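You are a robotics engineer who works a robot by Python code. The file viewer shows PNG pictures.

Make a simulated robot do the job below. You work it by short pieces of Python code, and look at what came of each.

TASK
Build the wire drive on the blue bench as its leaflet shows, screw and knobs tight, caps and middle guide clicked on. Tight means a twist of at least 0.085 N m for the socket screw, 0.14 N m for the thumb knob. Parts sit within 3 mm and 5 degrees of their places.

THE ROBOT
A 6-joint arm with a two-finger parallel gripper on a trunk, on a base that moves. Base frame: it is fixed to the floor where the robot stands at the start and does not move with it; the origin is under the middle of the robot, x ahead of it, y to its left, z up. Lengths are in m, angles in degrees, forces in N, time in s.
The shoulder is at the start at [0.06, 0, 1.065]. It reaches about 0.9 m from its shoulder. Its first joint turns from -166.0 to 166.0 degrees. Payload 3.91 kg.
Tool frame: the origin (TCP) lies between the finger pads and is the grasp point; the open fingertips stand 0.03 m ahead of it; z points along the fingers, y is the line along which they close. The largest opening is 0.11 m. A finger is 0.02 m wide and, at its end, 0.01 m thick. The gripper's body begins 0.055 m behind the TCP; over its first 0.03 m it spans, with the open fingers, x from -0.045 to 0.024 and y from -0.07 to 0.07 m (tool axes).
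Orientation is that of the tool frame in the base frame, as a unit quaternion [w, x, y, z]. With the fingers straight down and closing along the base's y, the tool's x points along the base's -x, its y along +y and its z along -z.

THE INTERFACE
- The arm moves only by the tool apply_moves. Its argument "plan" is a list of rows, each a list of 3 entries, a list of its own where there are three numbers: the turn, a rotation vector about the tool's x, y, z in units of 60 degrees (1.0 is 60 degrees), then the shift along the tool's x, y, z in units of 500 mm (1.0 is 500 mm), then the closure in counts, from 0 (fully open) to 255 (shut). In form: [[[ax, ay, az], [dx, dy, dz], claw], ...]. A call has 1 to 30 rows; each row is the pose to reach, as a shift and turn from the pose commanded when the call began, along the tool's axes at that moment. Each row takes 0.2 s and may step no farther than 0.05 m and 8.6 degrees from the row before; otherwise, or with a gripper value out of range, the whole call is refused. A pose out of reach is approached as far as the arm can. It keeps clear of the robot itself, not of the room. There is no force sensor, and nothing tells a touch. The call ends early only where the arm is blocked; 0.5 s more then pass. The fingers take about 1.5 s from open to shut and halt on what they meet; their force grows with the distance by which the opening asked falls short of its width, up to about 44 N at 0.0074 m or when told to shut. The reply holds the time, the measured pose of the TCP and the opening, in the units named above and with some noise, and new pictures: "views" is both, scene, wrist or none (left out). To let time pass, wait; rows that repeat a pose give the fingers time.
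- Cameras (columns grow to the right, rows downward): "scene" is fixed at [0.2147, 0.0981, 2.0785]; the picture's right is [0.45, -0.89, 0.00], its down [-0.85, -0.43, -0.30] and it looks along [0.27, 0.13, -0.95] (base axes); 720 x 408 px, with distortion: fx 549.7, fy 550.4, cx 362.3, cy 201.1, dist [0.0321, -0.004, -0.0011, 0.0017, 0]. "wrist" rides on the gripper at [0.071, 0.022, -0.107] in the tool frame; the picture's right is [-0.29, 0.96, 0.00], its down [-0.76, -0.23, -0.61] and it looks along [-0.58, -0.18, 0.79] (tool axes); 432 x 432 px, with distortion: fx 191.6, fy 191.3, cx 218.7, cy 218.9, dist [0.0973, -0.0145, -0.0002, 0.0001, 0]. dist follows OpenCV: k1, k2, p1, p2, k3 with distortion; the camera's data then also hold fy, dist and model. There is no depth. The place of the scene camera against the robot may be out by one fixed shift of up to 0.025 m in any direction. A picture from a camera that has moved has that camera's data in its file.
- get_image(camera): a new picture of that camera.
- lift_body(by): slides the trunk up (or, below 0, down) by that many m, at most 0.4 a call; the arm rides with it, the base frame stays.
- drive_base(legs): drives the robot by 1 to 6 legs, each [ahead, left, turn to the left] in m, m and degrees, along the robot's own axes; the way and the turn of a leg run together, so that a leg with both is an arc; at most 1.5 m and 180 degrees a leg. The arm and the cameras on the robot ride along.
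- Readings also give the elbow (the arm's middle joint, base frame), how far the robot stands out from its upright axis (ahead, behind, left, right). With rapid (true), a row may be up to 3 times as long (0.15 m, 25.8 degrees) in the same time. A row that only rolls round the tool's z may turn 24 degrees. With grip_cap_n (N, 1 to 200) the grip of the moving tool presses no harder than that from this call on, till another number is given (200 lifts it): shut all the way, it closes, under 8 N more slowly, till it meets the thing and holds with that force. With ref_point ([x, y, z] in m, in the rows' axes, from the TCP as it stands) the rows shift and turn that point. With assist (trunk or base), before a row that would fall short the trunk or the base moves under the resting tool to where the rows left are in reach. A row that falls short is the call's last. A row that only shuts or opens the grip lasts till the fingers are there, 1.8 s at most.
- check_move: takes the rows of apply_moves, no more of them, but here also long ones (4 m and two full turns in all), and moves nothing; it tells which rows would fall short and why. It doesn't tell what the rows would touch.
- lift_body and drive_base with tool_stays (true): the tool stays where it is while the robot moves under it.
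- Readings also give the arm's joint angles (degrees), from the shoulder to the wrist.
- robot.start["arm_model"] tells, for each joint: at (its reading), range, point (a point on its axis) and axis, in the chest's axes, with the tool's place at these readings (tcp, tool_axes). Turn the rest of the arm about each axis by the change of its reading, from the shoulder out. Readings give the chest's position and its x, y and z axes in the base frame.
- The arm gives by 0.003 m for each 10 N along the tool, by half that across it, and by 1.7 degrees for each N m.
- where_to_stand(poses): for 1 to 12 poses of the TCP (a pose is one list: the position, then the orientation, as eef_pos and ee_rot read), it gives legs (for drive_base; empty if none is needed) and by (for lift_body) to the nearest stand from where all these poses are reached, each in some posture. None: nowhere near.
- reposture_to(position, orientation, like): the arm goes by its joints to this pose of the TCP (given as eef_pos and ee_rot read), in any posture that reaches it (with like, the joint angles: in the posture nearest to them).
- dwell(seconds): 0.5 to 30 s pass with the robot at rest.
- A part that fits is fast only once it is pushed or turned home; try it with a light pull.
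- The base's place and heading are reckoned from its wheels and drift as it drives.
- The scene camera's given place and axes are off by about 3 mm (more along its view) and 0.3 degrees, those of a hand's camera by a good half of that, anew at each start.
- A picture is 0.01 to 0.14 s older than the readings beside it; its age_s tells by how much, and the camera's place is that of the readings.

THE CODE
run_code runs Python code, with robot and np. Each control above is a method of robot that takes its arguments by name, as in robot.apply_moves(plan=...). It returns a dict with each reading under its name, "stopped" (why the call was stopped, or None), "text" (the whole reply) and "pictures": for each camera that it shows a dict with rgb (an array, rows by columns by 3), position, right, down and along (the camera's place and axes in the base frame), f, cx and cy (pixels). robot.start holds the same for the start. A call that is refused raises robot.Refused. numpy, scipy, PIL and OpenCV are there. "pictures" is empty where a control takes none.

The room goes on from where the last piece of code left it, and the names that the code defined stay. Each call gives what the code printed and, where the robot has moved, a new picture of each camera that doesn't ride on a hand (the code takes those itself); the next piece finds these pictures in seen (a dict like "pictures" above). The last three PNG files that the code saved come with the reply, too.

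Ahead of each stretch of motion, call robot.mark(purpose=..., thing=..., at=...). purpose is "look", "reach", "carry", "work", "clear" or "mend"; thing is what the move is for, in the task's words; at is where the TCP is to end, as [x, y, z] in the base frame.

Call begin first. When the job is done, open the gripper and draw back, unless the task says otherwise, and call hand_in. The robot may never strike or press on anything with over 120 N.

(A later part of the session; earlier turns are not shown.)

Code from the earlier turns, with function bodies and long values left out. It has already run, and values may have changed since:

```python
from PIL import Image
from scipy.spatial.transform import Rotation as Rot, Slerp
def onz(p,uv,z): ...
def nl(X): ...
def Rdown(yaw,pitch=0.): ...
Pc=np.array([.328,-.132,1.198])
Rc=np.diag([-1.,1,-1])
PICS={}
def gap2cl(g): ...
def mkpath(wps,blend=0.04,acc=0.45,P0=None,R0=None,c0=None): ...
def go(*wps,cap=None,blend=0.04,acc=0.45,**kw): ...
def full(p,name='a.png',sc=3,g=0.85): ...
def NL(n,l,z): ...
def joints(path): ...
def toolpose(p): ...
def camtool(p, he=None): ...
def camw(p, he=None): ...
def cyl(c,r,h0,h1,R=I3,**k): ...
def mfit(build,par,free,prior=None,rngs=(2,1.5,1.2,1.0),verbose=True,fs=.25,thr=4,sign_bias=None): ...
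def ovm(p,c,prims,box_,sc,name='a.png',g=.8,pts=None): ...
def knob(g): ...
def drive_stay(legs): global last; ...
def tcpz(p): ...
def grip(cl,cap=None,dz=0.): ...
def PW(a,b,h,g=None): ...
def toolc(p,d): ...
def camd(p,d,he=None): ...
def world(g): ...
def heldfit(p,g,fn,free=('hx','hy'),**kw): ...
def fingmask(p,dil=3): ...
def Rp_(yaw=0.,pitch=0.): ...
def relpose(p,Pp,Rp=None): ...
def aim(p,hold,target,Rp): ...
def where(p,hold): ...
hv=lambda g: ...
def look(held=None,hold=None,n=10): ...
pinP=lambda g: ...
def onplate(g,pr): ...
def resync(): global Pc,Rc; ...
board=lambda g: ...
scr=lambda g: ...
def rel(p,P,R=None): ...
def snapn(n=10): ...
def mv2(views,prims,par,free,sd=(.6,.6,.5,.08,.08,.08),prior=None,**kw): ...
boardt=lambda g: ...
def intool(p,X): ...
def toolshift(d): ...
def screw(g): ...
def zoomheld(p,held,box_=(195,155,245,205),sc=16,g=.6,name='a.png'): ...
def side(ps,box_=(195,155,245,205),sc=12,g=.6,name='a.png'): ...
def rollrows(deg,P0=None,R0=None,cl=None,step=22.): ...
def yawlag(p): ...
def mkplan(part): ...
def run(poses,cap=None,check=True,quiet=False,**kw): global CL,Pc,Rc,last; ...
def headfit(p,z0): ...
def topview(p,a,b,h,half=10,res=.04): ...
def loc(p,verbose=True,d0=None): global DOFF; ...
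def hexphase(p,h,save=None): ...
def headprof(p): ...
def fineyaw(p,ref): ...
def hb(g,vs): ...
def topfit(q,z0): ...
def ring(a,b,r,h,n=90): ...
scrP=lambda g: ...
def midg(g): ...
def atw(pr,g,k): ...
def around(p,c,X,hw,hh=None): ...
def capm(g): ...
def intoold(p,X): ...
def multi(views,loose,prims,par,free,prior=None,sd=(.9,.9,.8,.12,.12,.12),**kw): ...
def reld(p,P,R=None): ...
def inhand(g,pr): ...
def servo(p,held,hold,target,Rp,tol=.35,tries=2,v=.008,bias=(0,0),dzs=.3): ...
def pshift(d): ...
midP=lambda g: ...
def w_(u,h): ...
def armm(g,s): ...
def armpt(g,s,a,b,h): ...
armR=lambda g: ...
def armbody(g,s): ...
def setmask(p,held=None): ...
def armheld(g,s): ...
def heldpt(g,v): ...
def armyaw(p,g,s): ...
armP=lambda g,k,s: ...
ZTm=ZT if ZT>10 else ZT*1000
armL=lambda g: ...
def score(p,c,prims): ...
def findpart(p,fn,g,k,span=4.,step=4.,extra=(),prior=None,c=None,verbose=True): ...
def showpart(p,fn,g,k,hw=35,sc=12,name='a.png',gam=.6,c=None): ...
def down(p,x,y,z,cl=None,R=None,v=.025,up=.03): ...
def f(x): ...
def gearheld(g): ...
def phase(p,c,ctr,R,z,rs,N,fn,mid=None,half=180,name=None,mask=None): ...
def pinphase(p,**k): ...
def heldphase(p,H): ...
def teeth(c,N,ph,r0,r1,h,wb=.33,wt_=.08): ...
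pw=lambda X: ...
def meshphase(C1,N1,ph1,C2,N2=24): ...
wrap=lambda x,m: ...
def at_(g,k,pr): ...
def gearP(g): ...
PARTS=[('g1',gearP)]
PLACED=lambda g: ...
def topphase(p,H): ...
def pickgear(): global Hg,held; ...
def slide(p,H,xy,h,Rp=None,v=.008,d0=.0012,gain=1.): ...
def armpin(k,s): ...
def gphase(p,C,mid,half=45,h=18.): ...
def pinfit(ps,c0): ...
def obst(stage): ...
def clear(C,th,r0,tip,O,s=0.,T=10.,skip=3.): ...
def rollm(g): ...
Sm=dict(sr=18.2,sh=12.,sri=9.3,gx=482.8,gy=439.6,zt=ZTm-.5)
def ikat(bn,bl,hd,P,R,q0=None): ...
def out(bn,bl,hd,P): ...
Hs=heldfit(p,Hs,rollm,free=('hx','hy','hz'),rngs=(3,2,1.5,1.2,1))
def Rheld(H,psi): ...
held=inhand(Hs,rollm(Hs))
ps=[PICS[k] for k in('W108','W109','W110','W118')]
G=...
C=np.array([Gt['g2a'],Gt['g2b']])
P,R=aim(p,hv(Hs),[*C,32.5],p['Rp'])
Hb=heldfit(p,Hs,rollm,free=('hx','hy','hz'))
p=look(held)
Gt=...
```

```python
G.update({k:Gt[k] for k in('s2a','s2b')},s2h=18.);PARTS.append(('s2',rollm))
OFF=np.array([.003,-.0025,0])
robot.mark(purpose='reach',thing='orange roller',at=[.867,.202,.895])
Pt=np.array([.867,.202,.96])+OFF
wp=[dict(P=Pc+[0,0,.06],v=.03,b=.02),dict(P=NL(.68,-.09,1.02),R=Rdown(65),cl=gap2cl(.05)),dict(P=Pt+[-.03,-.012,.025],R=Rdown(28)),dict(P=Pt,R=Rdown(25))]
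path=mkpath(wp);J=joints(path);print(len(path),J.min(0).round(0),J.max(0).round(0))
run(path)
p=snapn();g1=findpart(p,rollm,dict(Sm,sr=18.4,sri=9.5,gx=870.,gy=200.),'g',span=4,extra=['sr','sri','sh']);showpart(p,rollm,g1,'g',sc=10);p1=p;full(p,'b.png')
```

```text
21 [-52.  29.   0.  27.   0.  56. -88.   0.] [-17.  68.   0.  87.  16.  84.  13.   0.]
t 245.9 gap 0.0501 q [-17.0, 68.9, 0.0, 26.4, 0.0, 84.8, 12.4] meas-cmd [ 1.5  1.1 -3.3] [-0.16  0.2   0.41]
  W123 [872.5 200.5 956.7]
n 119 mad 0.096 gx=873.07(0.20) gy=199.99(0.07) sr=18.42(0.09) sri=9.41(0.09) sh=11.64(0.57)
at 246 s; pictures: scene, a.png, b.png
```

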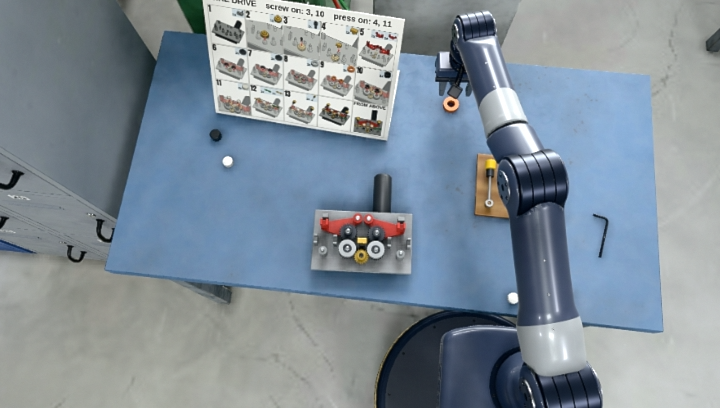

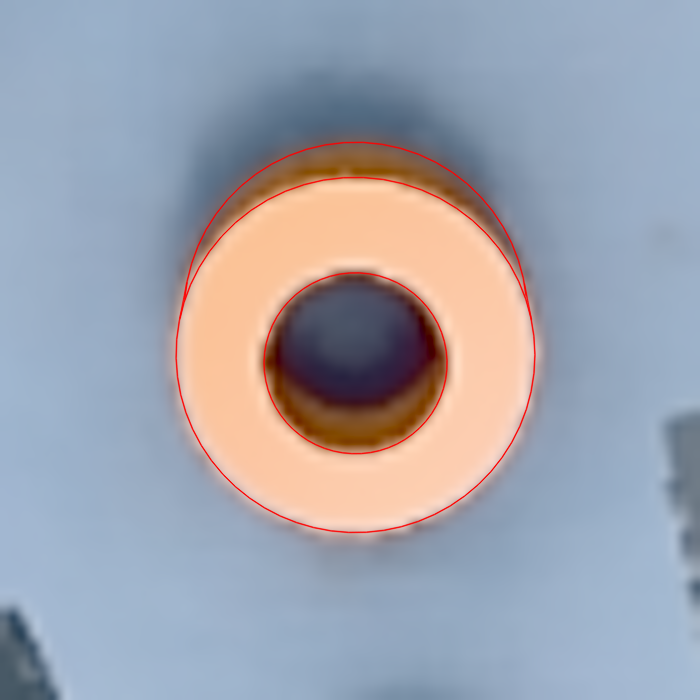

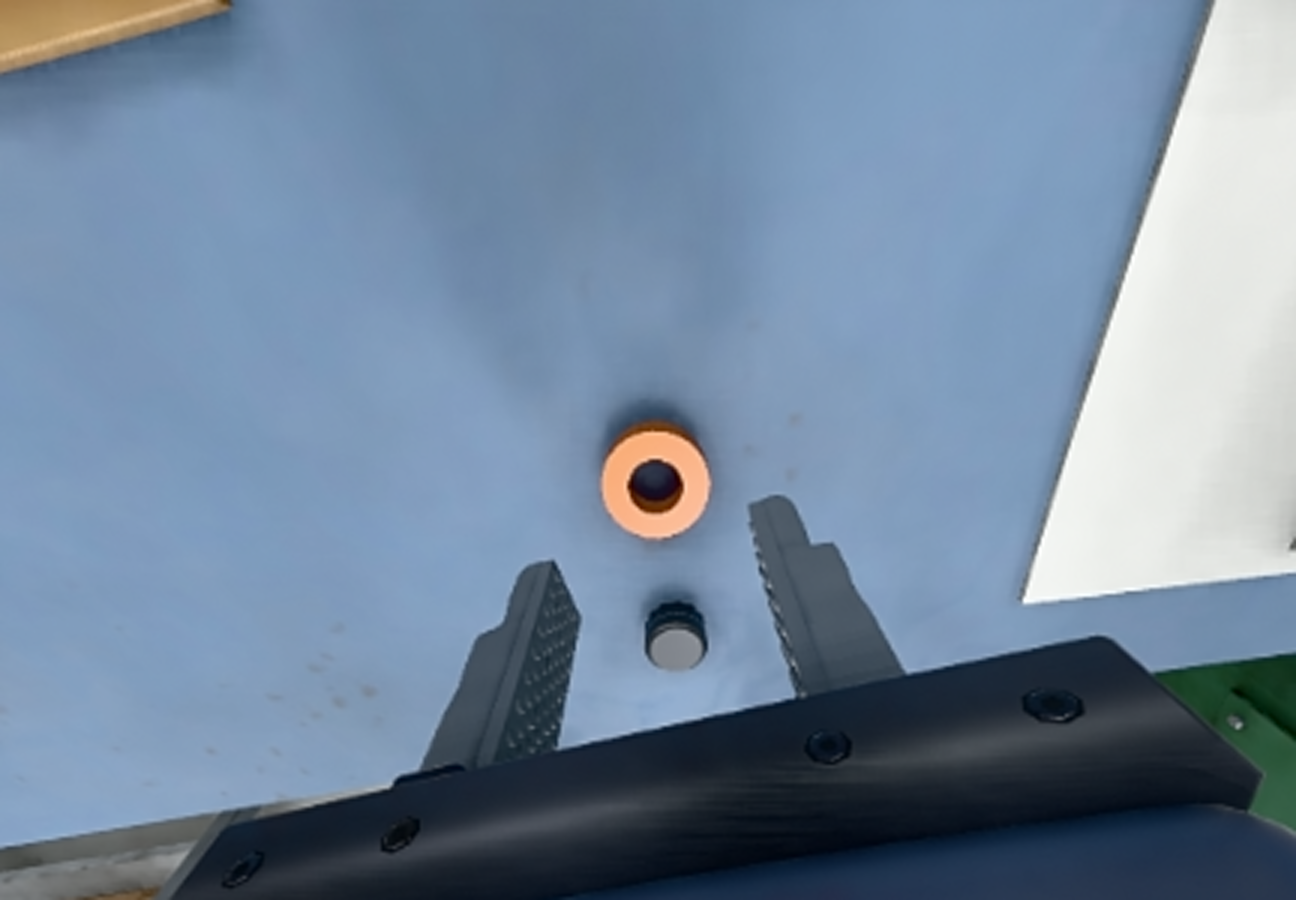

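```python
def rebias(p=None,n=12):
    """re-anchor my book-keeping of the commanded pose on the mean of fresh readings (no motion)"""
    global Pc,Rc
    Ps=[];Rs=[]
    for i in range(n):
        q=robot.get_image(camera='wrist')['pictures']['wrist'];a,b=toolpose(q);Ps.append(a);Rs.append(Rot.from_matrix(b@Rc.T).as_rotvec())
    print('  bias',((np.mean(Ps,0)-Pc)*1000).round(1),(np.std(Ps,0)*1000).round(1),np.degrees(np.mean(Rs,0)).round(2))
rebias()
Pc=Pc+[.001,0,-.0023];Rc=Rot.from_rotvec(np.radians([-.08,.1,.33])).as_matrix()@Rc
p1['Pc']=Pc.copy();p1['Rc']=Rc.copy()
xt=Rc[:2,0]
down(p1,g1['gx']-4*xt[0],g1['gy']-4*xt[1],894.8,gap2cl(.047))
p=snapn();g2=findpart(p,rollm,dict(g1,sh=12.,zt=ZTm),'g',extra=['sr','sri','sh']);showpart(p,rollm,g2,'g',hw=50,sc=8);t_=intool(p,[g2['gx'],g2['gy'],g2['zt']]);print(t_);p2=p
```

```text
bias [ 2.5  1.  -3.3] [0. 0. 0.] [-0.11  0.25  0.31]
t 247.7 gap 0.0469 q [-17.0, 73.5, 0.0, 27.6, -0.1, 79.1, 12.4] meas-cmd [-0.5  1.6  1.3] [-0.19  0.07  0.08]
  W124 [876.4 201.6 895.8]
n 118 mad 0.085 gx=873.69(0.15) gy=199.09(0.05) sr=18.38(0.07) sri=9.48(0.06) sh=11.76(0.31)
[ 3.4351 -1.0434 35.7431]
at 248 s; pictures: scene, a.png
```

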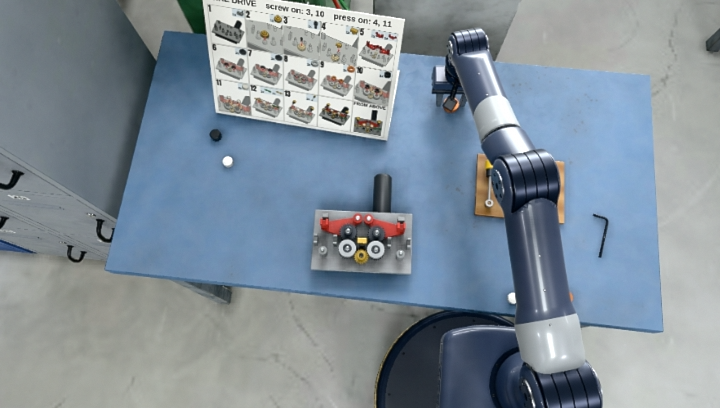

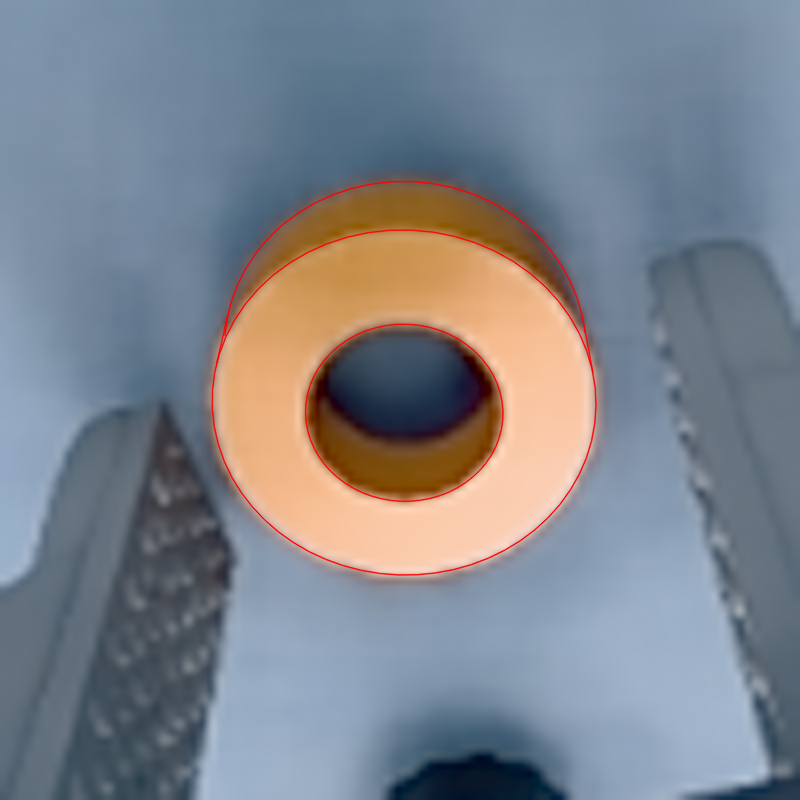

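```python
def pickroll():
    global Hs,held
    grip(255,cap=25);p=snapn()
    hz=(toolpose(p2)[0][2]+toolpose(p)[0][2])/2*1000-ZTm
    Hs=heldfit(p,dict(sr=18.4,sh=12.,sri=9.5,hx=t_[0],hy=0.,hz=hz,rx=0.,ry=0.,rz=0.),rollm,free=('hx','hy','hz'),prior=dict(hz=.6));held=inhand(Hs,rollm(Hs));print(hz);return p
p=pickroll()
C=np.array([G['g3a'],G['g3b']])
robot.mark(purpose='carry',thing='orange roller',at=list(PW(*C,53)))
Rt=Rdown(G['yaw']-4);tp=PW(*C,44)-Rt@hv(Hs)/1000+[.003,-.001,0]
wp=[dict(P=Pc+[-.005,0,.045],v=.035,b=.02),dict(P=NL(.70,-.09,1.02),R=Rdown(22)),dict(P=tp+[0,0,.04],R=Rt,b=.025),dict(P=tp,v=.02)]
path=mkpath(wp,acc=.4);J=joints(path);print(len(path),J.min(0).round(0),J.max(0).round(0))
run(path)
p=look(held,hv(Hs));Hb=heldfit(p,Hs,rollm,free=('hx','hy','hz'))
zoomheld(p,held,(160,110,280,230),7);full(p,'b.png')
```

```text
t 248.8 gap 0.0355 q [-16.9, 73.3, 0.0, 28.2, 0.2, 78.5, 12.2] meas-cmd [-0.4  1.7  0.8] [ 0.28  0.06 -0.04]
  W125 [874.4 202.9 895.4]
n 99 mad 0.081 hx=3.21(0.13) hy=0.13(0.07) hz=35.63(0.28)
35.50799315503173
15 [-55.  34.   0.  28.  -0.  63.  12.   0.] [-17.  73.   0.  78.   0.  81.  56.   0.]
t 253.0 gap 0.0355 q [-55.2, 38.4, 0.0, 78.2, -0.1, 63.1, 55.8] meas-cmd [-0.3  0.6 -0.1] [ 0.13 -0.09 -0.  ]
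  loc n 1795 mad 0.28 d [-2.6  2.5 -0.5  0.1 -0.3  0. ] | tool [18.52 33.05 79.52] yaw -3.90 zaxis(deg) [0.43 0.02]
  held at [15.6  33.41 43.86]
  true-cmd [-1.84  4.58 -0.11] W126
n 100 mad 0.097 hx=3.35(0.15) hy=0.21(0.08) hz=35.35(0.32)
at 253 s; pictures: scene, a.png, b.png
```

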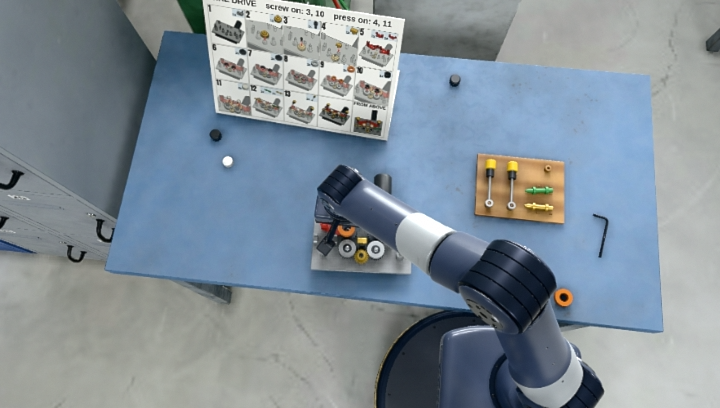

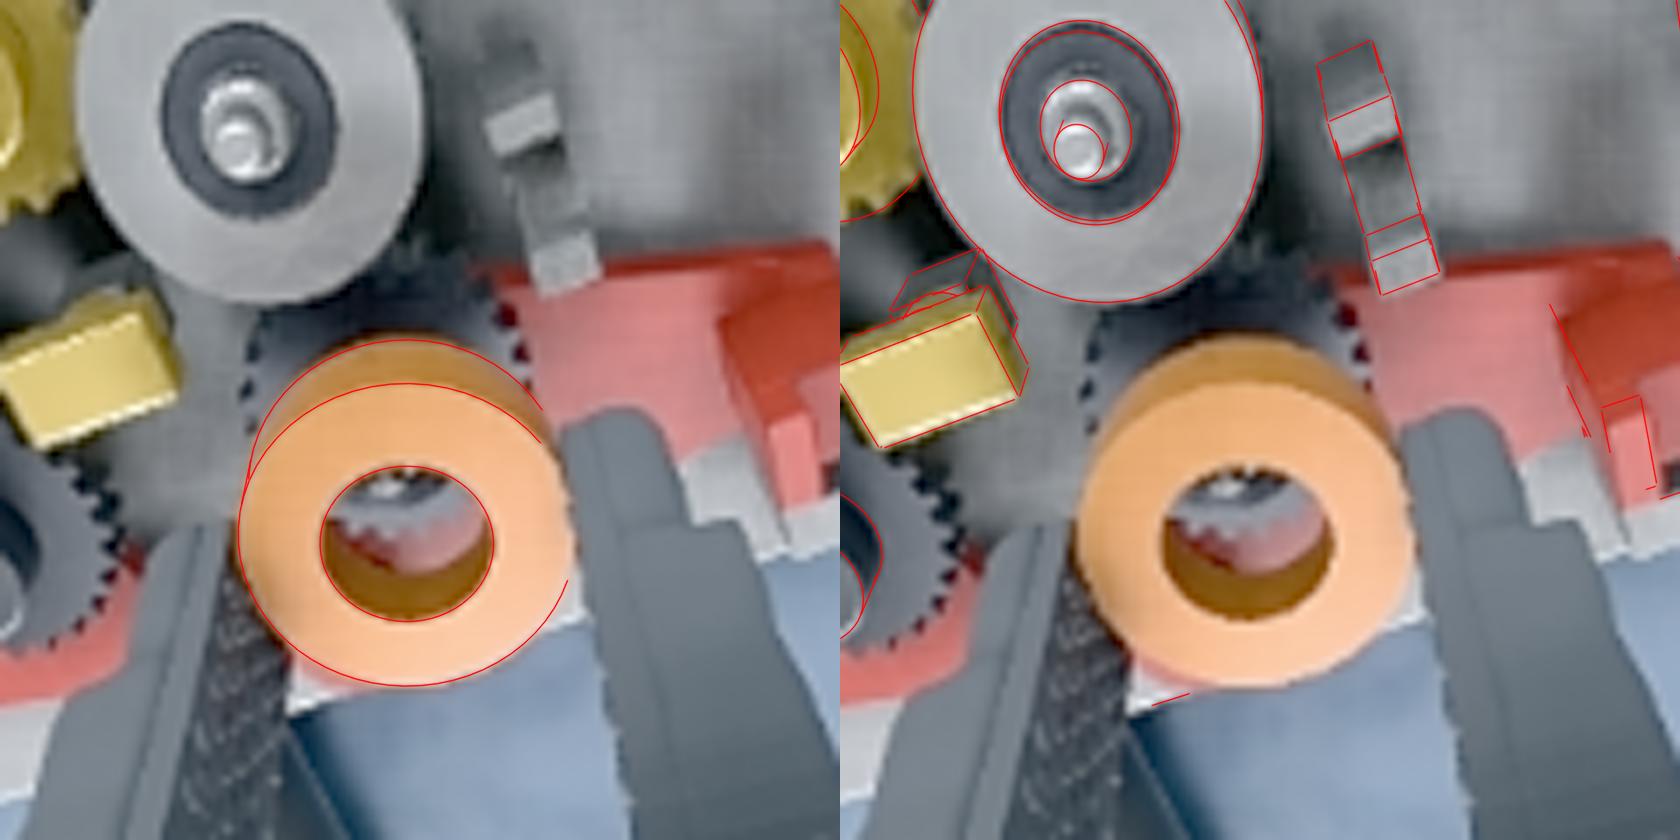

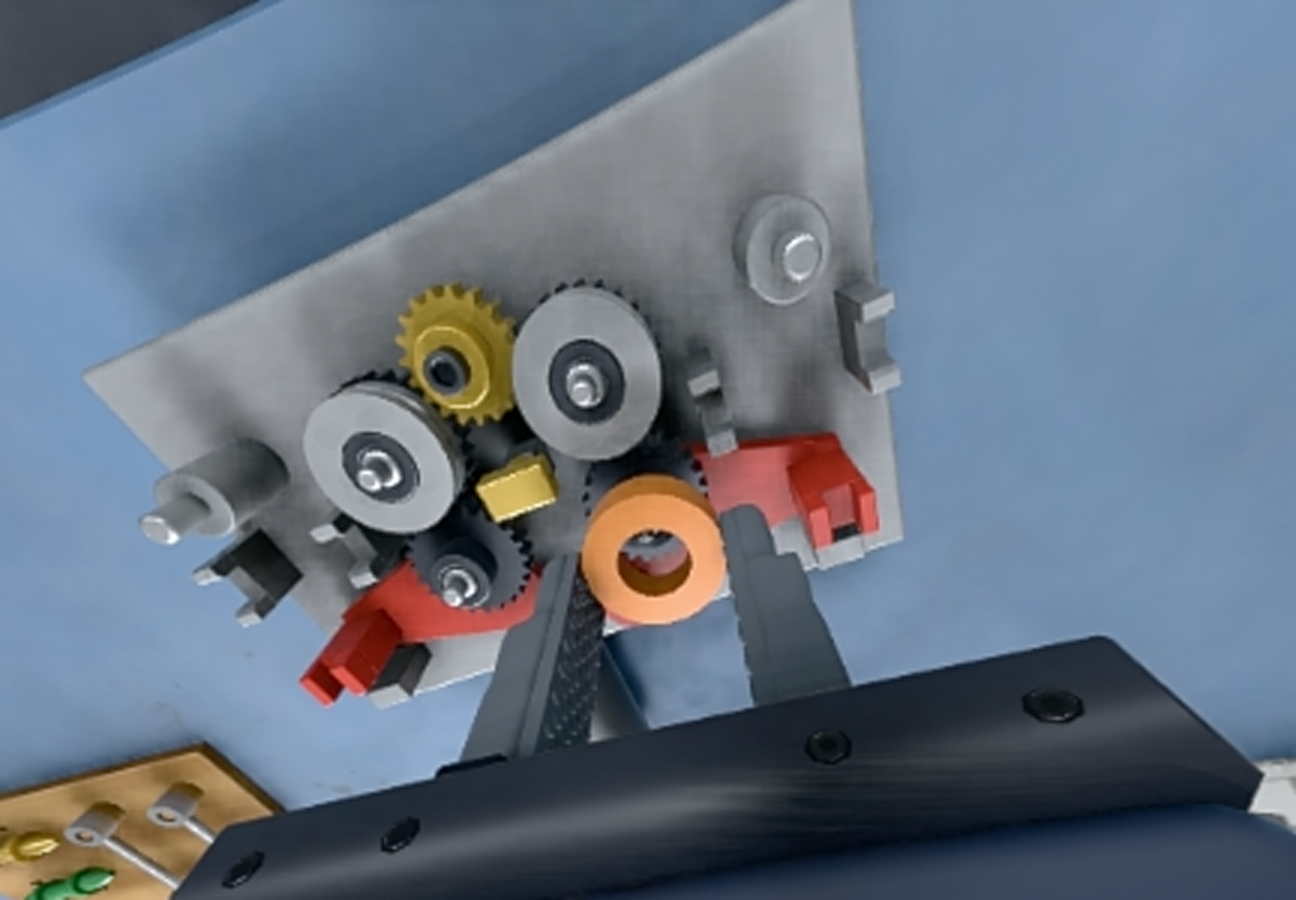

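```python
P,R=aim(p,hv(Hs),[*C,32.3],p['Rp'])
go(dict(P=P+[0,0,.007],R=R,v=.01,b=.004),dict(P=P,v=.008))
p=look(held,hv(Hs))
def studfit(p,c0,top=38.):
    f=lambda g:onplate(G,[cyl((g['a'],g['b']),2.5,30.5,top,use='ts',nomask=1)])
    g=mfit(lambda g:[(p,camd(p,p['d']),f(g))],dict(a=c0[0],b=c0[1]),['a','b'],rngs=(1.5,1.2,1));return np.array([g['a'],g['b']]),f(g)
x,pr=studfit(p,C)
a=ovm(dict(p,gm=fingmask(p)),camtool(p),held,(185,145,255,215),12,None,g=.6);b=ovm(p,camd(p,p['d']),pr,(185,145,255,215),12,None,g=.6);Image.fromarray(np.hstack([a,b])).save('a.png')
```

```text
t 253.9 gap 0.0355 q [-55.0, 39.0, 0.0, 79.3, -0.1, 61.4, 55.7] meas-cmd [-0.8  0.5  1.4] [ 0.13 -0.09 -0.  ]
  loc n 1825 mad 0.30 d [-4.   4.1 -0.9 -0.  -0.2  0.1] | tool [18.   30.44 69.1 ] yaw -3.90 zaxis(deg) [0.35 0.02]
  held at [15.02 30.8  33.45]
  true-cmd [-1.61  4.41  1.03] W127
n 37 mad 0.126 a=14.49(0.18) b=31.81(0.15)
at 254 s; pictures: scene, a.png
```

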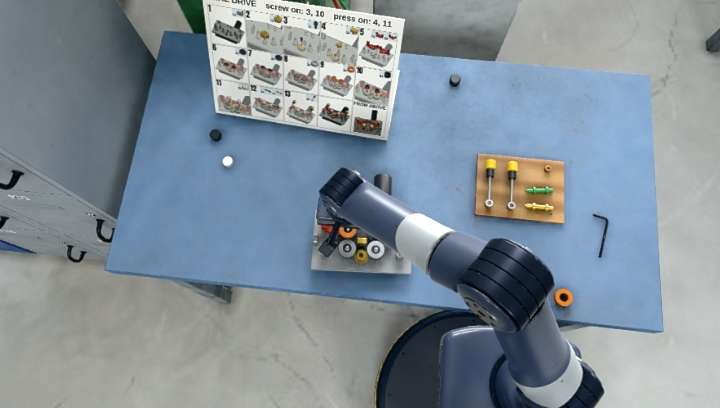

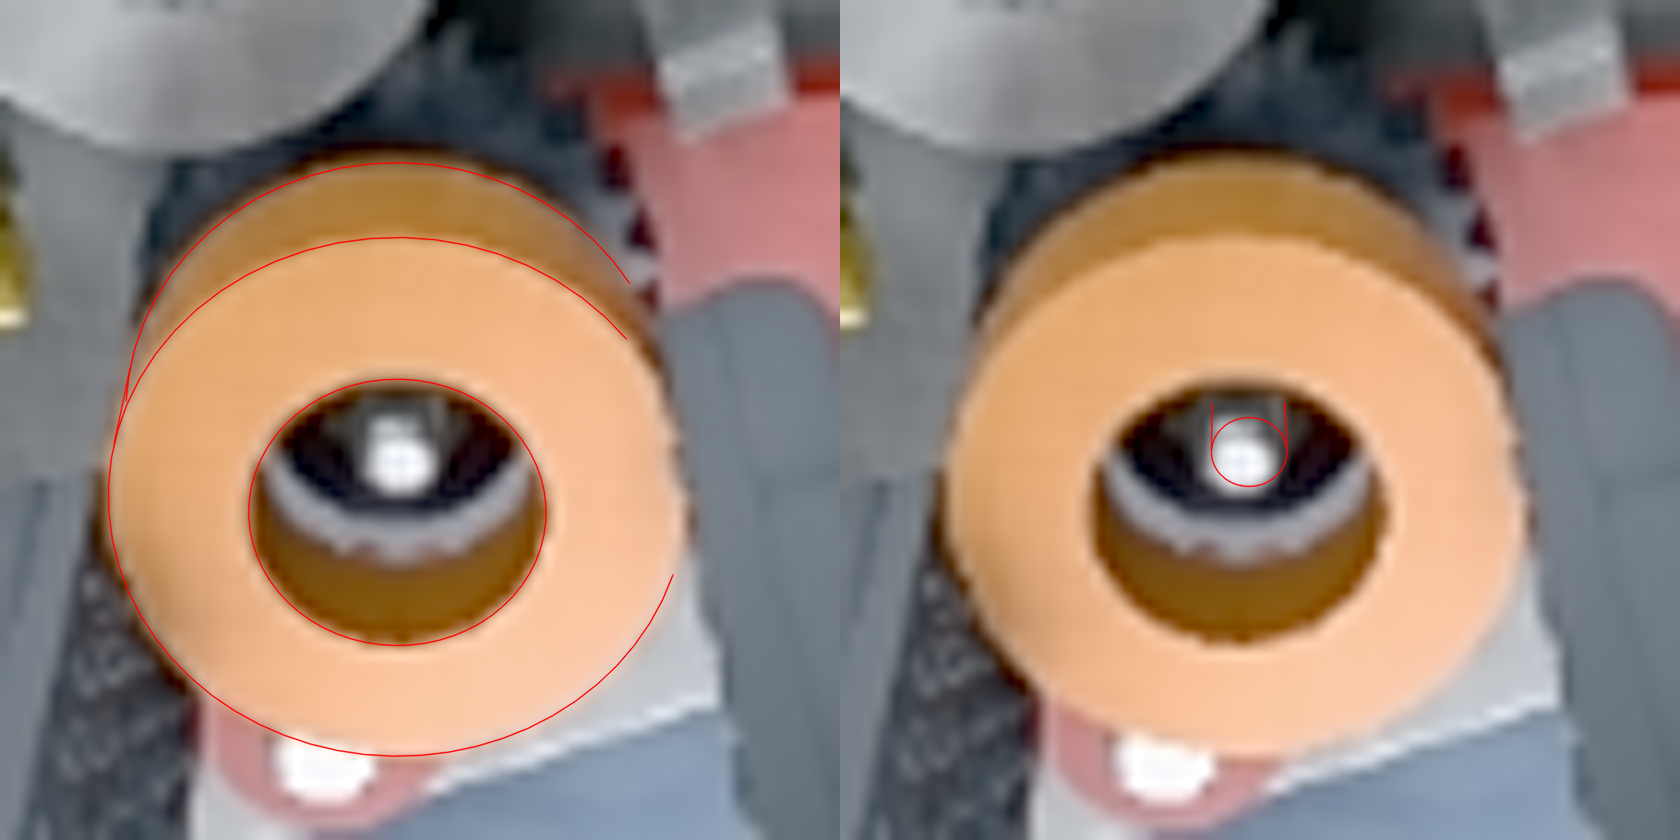

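```python
slide(p,Hs,C,25.,gain=.9,v=.005,d0=.0005)
p=look(held,hv(Hs));Hb=heldfit(p,Hs,rollm,free=('hx','hy','hz'))
Gt=mfit(lambda g:[(p,camd(p,p['d']),world(g))],G,['La','Lb','Lya'],prior=dict(La=.3,Lb=.3),rngs=(4,3,2,1.5,1.2))
zoomheld(p,held,(185,125,305,215),7)
```

```text
t 254.7 gap 0.0355 q [-55.0, 39.9, 0.0, 79.7, -0.1, 60.2, 55.7] meas-cmd [ 0.3  2.  -0.5] [ 0.02 -0.11 -0.  ]
  loc n 1831 mad 0.31 d [-3.5  2.7  1.1  0.  -0.3  0.1] | tool [18.55 30.87 59.08] yaw -3.88 zaxis(deg) [ 0.35 -0.04]
  held at [15.58 31.19 23.43]
  true-cmd [-0.89  4.69 -0.54] W128
n 101 mad 0.077 hx=3.37(0.14) hy=0.21(0.07) hz=35.37(0.31)
n 1850 mad 0.226 La=47.66(0.13) Lb=11.91(0.07) Lya=-2.70(0.13)
at 255 s; pictures: scene, a.png
```

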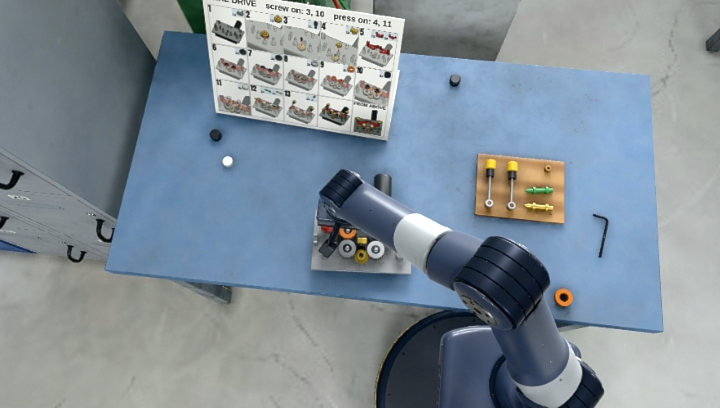

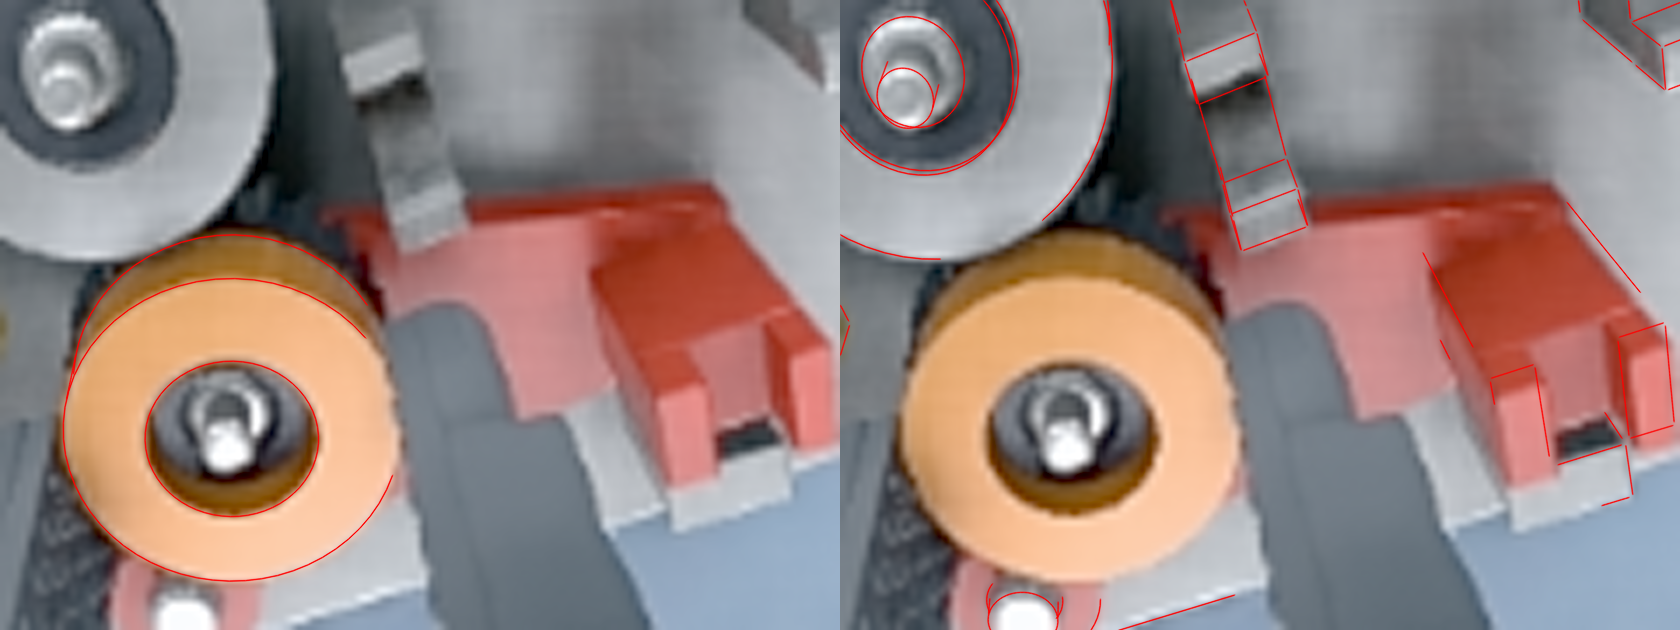

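```python
G.update({k:Gt[k] for k in('La','Lb','Lya')})
P,R=aim(p,hv(Hs),[13.5,29.4,18.0],p['Rp'])
go(dict(P=[P[0],P[1],P[2]+.002],R=R,v=.004,b=.001),dict(P=P,v=.004))
p=look(held,hv(Hs));Hb=heldfit(p,Hs,rollm,free=('hx','hy','hz'))
Gt=mfit(lambda g:[(p,camd(p,p['d']),world(g))],dict(G,Lya=-1.3),['La','Lb','Lya'],prior=dict(La=.3,Lb=.3),rngs=(4,3,2,1.5,1.2))
G.update({k:Gt[k] for k in('La','Lb','Lya')})
zoomheld(p,held,(185,125,325,225),6)
```

```text
t 255.3 gap 0.0355 q [-55.1, 39.9, 0.0, 80.7, -0.1, 59.1, 55.8] meas-cmd [0.1 1.3 0.2] [ 0.13 -0.09 -0.  ]
  loc n 1835 mad 0.31 d [-3.   2.2 -0.8 -0.1 -0.3  0.1] | tool [16.18 28.72 54.28] yaw -3.91 zaxis(deg) [0.46 0.04]
  held at [13.27 29.09 18.62]
  true-cmd [-1.18  4.33  0.09] W129
n 101 mad 0.134 hx=3.39(0.16) hy=0.25(0.08) hz=35.26(0.33)
n 1854 mad 0.244 La=47.39(0.11) Lb=11.55(0.06) Lya=-1.14(0.11)
at 255 s; pictures: scene, a.png
```

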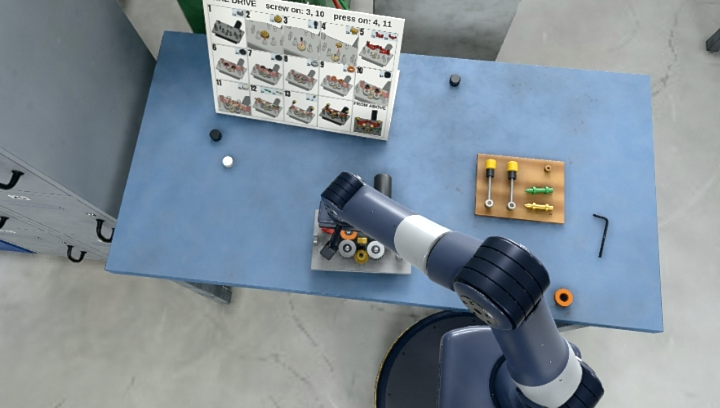

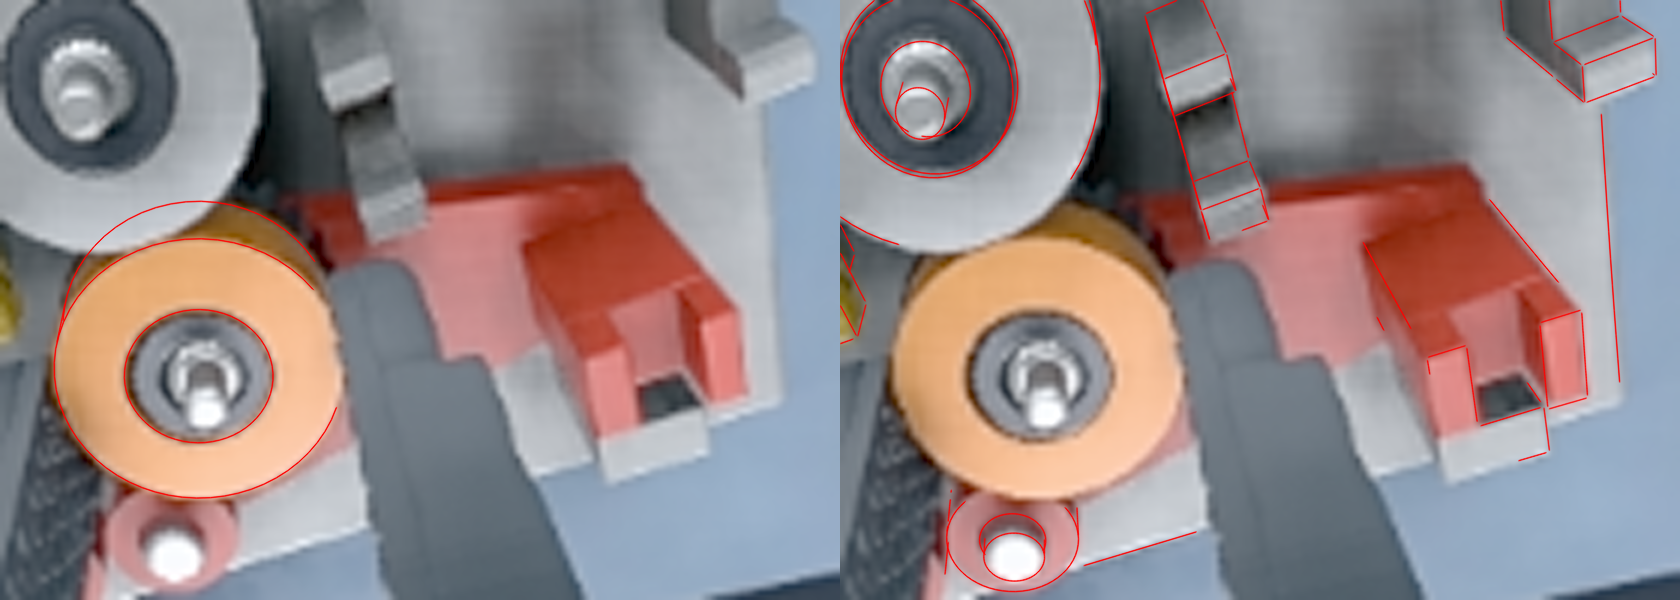

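```python
G.update(o1a=13.4,o1b=29.4,o1h=18.,g3a=13.6,g3b=29.7);PARTS.append(('o1',rollm))
robot.mark(purpose='clear',thing='orange roller',at=list(Pc+[0,0,.06]))
run([(Pc,Rc,gap2cl(.040))],quiet=True)
go(dict(P=Pc+[0,0,.065],v=.03))
p=look()
G=mfit(lambda g:[(p,camd(p,p['d']),world(g))],G,['La','Lb','Lya','o1a','o1b','o1h','Ra','Rb','Rya','g4a','g4b','s1a','s1b','s2a','s2b'],prior=dict(La=.3,Lb=.3,Ra=.3,Rb=.3),rngs=(2,1.5,1.2))
ovm(p,camd(p,p['d']),world(G),(90,60,330,230),6)
q=PICS['W123'];c=camw(q);x=onz(c,np.array([677,650])/3,.877)*1000;print(x,nl(x))
Km=dict(kr0=10.,kh0=2.,kr=13.,kh=17.,kc=1.5,gx=x[0],gy=x[1],zt=ZTm-.5)
showpart(q,knob,Km,'g',hw=20,sc=20,name='b.png')
print([ (k,PICS[k]['rd']['eef_pos']) for k in PICS if k in ('W67','W89','W96')])
```

```text
t 257.3 gap 0.0402 q [-55.2, 34.6, 0.0, 76.4, -0.1, 68.7, 55.9] meas-cmd [-0.7  1.5  1.9] [ 0.13 -0.09 -0.  ]
  loc n 2279 mad 0.26 d [-4.5  3.1 -0.5 -0.  -0.2  0.1] | tool [ 15.29  29.61 121.02] yaw -3.95 zaxis(deg) [0.42 0.01]
  true-cmd [-2.07  5.23  1.82] W130
n 2213 mad 0.139 La=47.24(0.10) Lb=11.47(0.07) Lya=-1.19(0.13) o1a=13.05(0.20) o1b=29.26(0.10) o1h=18.12(0.59) Ra=47.18(0.11) Rb=-11.82(0.09) Rya=2.39(0.15) g4a=13.76(0.20) g4b=-30.40(0.21) s1a=-23.51(0.06) s1b=-30.00(0.07) s2a=-23.63(0.06) s2b=30.67(0.06)
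[936.8143 218.7413 877.    ] [ 953.6364 -124.08  ]
[('W67', [0.2909, 0.6409, 0.9759]), ('W89', [0.3877, 0.7024, 0.9652]), ('W96', [0.4698, 0.7589, 0.9626])]
at 257 s; pictures: scene, a.png, b.png
```

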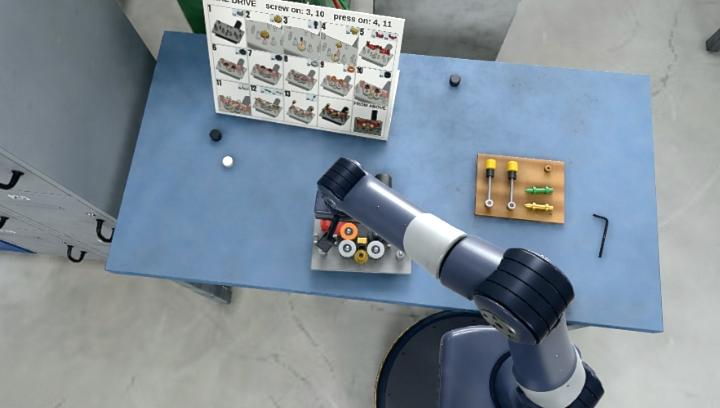

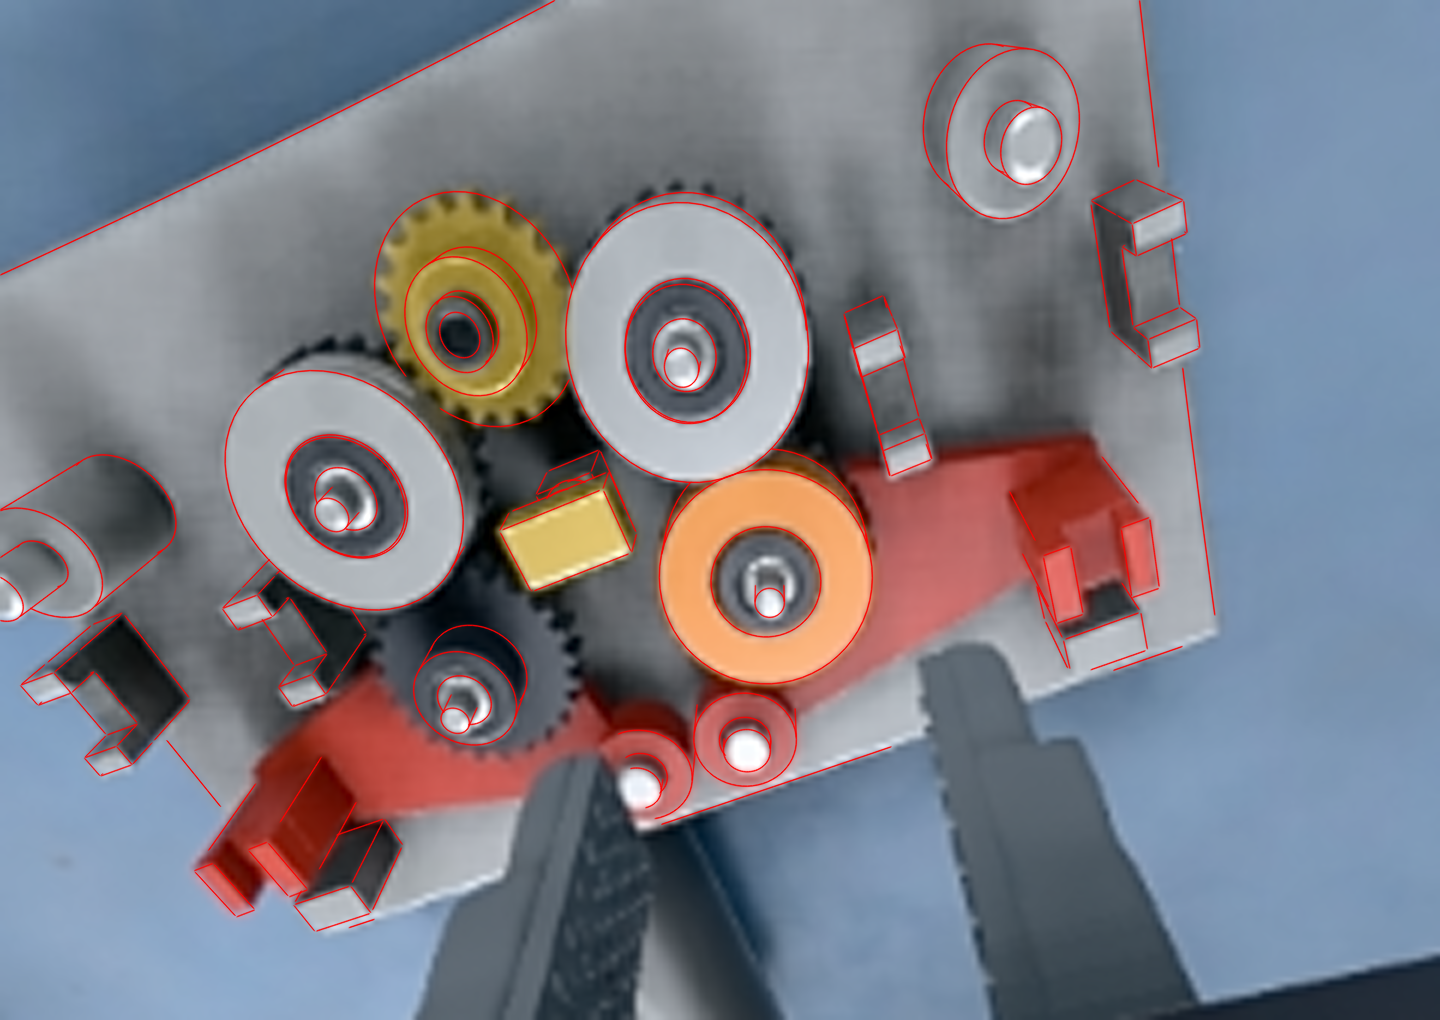

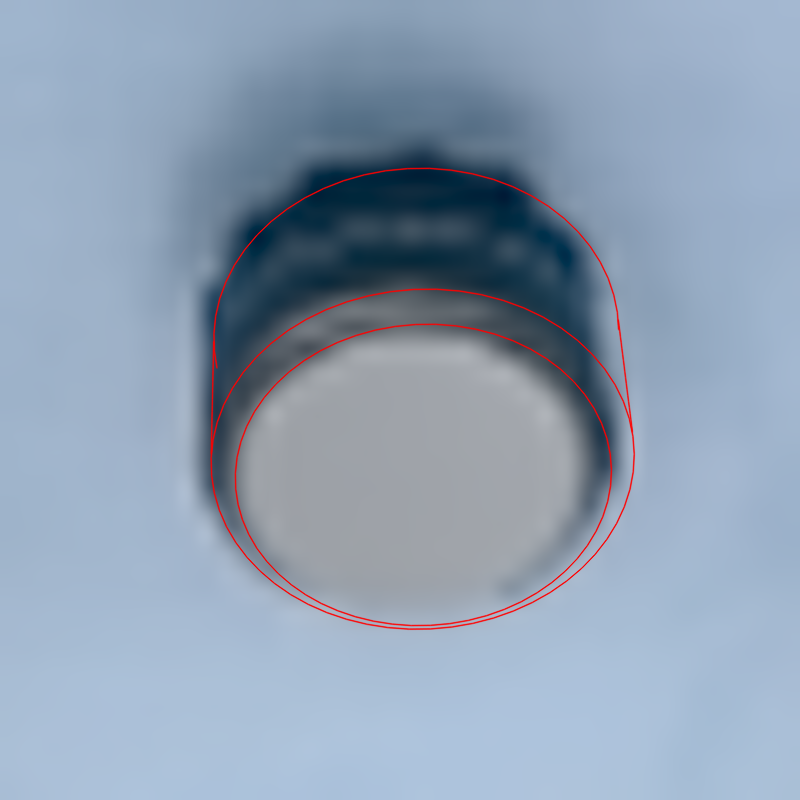

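```python
KN2=np.array([936.5,218.3])
robot.mark(purpose='reach',thing='second orange roller',at=[.556,-.204,.895])
r=drive_stay([[.002,.279,0.]]);print(nl(np.array(r['robot x, y, heading'][:2])))
resync();p=look()
print(p['Pp'],Pc)
```

```text
t 263.3 stopped None pos [0.4646, 0.2641, 1.0261] gap 0.0402 q [-23.4, 8.8, 0.0, 111.8, 0.0, 59.2, 24.1] base [0.1946, 0.0309, 20.9] chest [0.1953, 0.0335, 1.0645]
[ 0.193  -0.0394]
  loc n 2261 mad 0.21 d [-1.2  2.4 -0.   0.  -0.1  0.1] | tool [ 15.14  25.22 121.46] yaw -3.97 zaxis(deg) [0.41 0.02]
  true-cmd [0.69 1.84 0.6 ] W131
[ 15.1434  25.2197 121.4611] [0.4657 0.2636 1.0267]
at 263 s; pictures: scene
```

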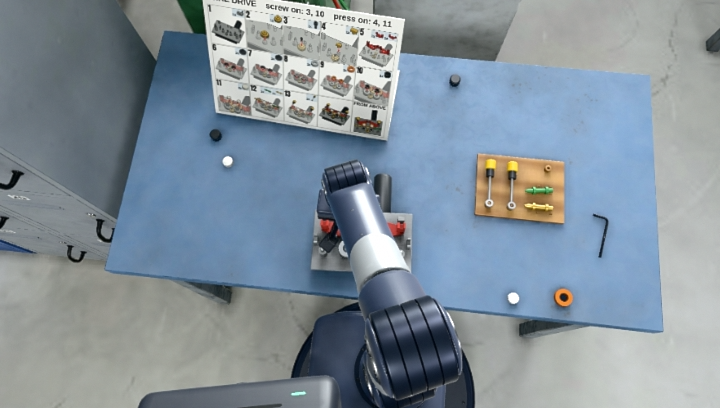

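```python
wp=[dict(P=[.54,-.12,1.015],R=Rdown(27),cl=gap2cl(.05)),dict(P=[.560,-.203,.96],R=Rdown(28))]
path=mkpath(wp);J=joints(path);print(len(path),J.min(0).round(0),J.max(0).round(0))
run(path)
p=snapn();g1=findpart(p,rollm,dict(Sm,sr=18.4,sri=9.5,gx=557.,gy=-205.),'g',span=4,extra=['sr','sri','sh']);showpart(p,rollm,g1,'g',sc=8);p1=p;full(p,'b.png')
```

```text
13 [-22.   2.   0.  98.  -0.  52. -68.   0.] [ 61.  30.   0. 120.   0.  59.  22.   0.]
t 266.9 gap 0.0504 q [60.2, 30.0, 0.0, 98.1, -0.1, 52.0, -67.4] meas-cmd [ 1.6 -0.1 -1.5] [-0.03  0.11  0.02]
  W132 [ 561.3 -202.6  958.3]
n 119 mad 0.074 gx=555.44(0.19) gy=-205.14(0.07) sr=18.45(0.09) sri=9.49(0.08) sh=10.92(0.60)
at 267 s; pictures: scene, a.png, b.png
```

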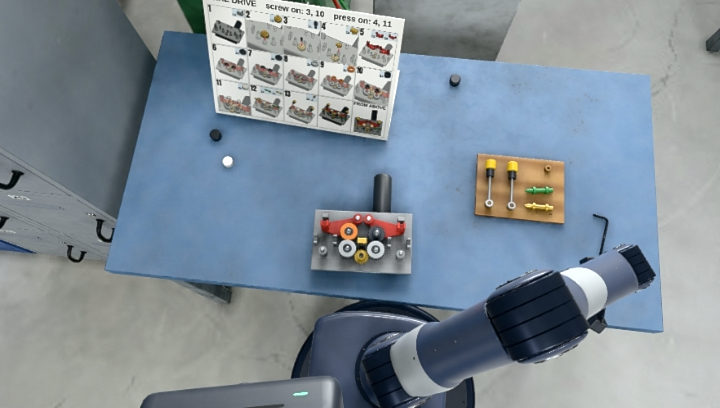

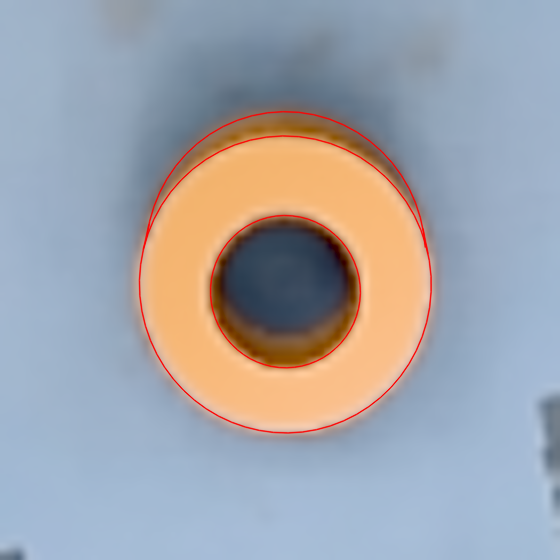

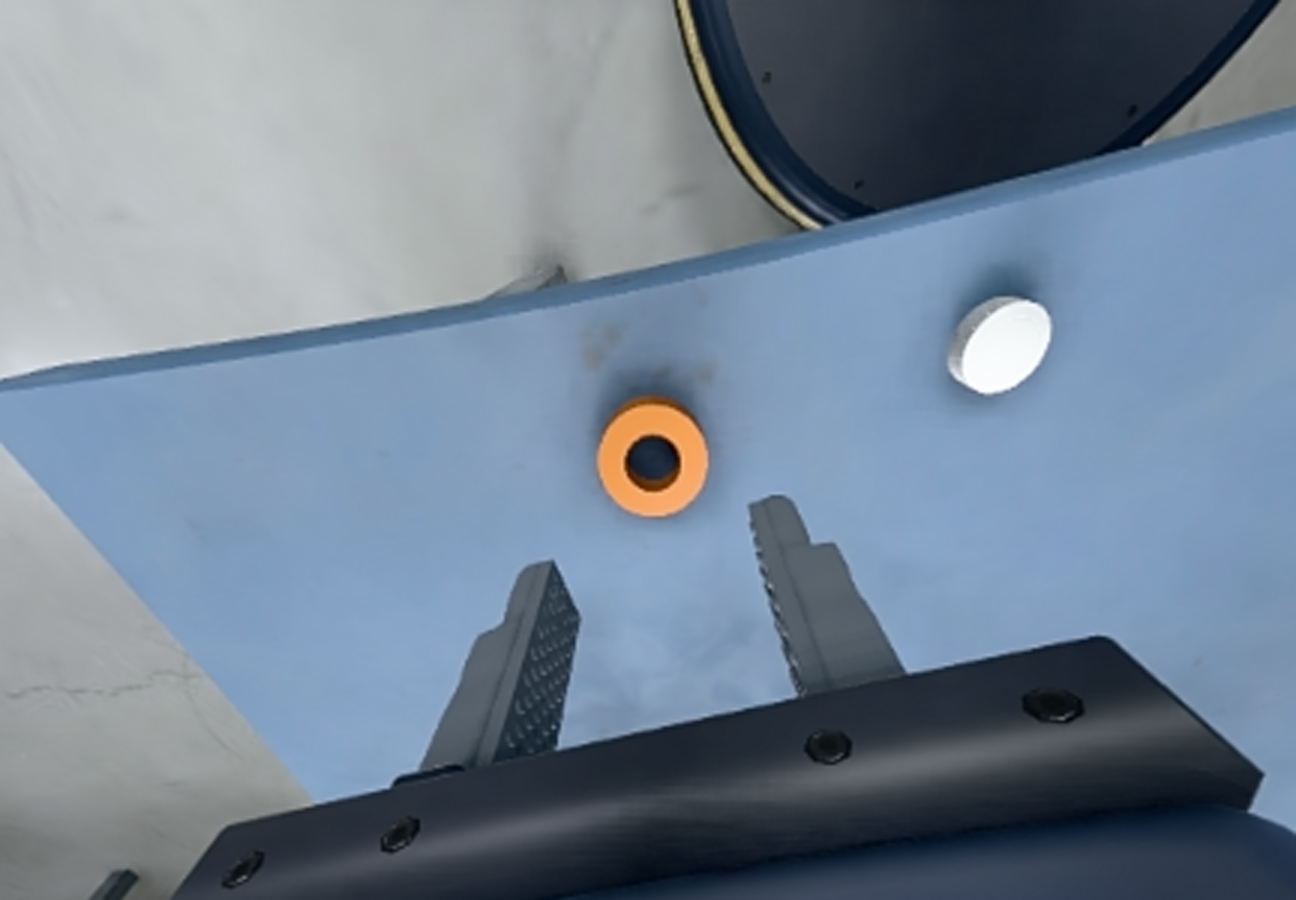

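```python
pCap2=p1
xt=Rc[:2,0]
down(p1,g1['gx']-3.8*xt[0],g1['gy']-3.8*xt[1],895.8,gap2cl(.047))
p=snapn();g2=findpart(p,rollm,dict(g1,sh=12.,zt=ZTm),'g',extra=['sr','sri','sh']);showpart(p,rollm,g2,'g',hw=50,sc=6,name='c.png');t_=intool(p,[g2['gx'],g2['gy'],g2['zt']]);print(t_);p2=p
assert 1.5<t_[0]<6 and abs(t_[1])<3 and abs(g2['sr']-18.4)<.4 and 32.5<t_[2]<37.5
p=pickroll()
C=np.array([G['g4a'],G['g4b']])
robot.mark(purpose='carry',thing='second orange roller',at=list(PW(*C,53)))
Rt=Rdown(G['yaw']+4);tp=PW(C[0]-.5,C[1]-1.8,44)-Rt@hv(Hs)/1000
wp=[dict(P=Pc+[0,0,.11],v=.04),dict(P=tp+[0,0,.04],R=Rt,b=.025),dict(P=tp,v=.02)]
run(mkpath(wp,acc=.4))
p=look(held,hv(Hs));Hb=heldfit(p,Hs,rollm,free=('hx','hy','hz'))
zoomheld(p,held,(140,110,280,230),6)
```

```text
t 268.1 gap 0.0473 q [60.6, 37.8, 0.0, 100.5, -0.1, 41.8, -67.7] meas-cmd [ 1.2  0.4 -1.6] [0.08 0.14 0.02]
  W133 [ 557.2 -204.2  894.9]
n 118 mad 0.063 gx=554.37(0.15) gy=-205.94(0.05) sr=18.41(0.07) sri=9.51(0.06) sh=11.92(0.30)
[ 3.2768 -0.2903 34.7578]
t 269.4 gap 0.0355 q [60.6, 37.7, 0.0, 100.4, -0.1, 42.1, -67.7] meas-cmd [ 0.3  2.2 -0.2] [0.06 0.25 0.02]
  W134 [ 558.7 -203.9  895.9]
n 98 mad 0.086 hx=2.65(0.13) hy=0.19(0.07) hz=35.05(0.27)
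35.28423787010729
t 273.7 gap 0.0355 q [-13.0, 12.0, 0.0, 117.2, 0.3, 50.9, 5.6] meas-cmd [-0.7  1.2  1. ] [ 0.08  0.14 -0.14]
  loc n 1767 mad 0.24 d [ 0.5  1.4 -1.2  0.1 -0.1  0. ] | tool [ 16.19 -29.99  80.1 ] yaw 3.88 zaxis(deg) [0.06 0.11]
  held at [ 13.57 -29.91  45.04]
  true-cmd [0.27 2.22 1.05] W135
n 100 mad 0.102 hx=2.59(0.15) hy=0.21(0.08) hz=34.95(0.32)
at 274 s; pictures: scene, c.png, a.png
```

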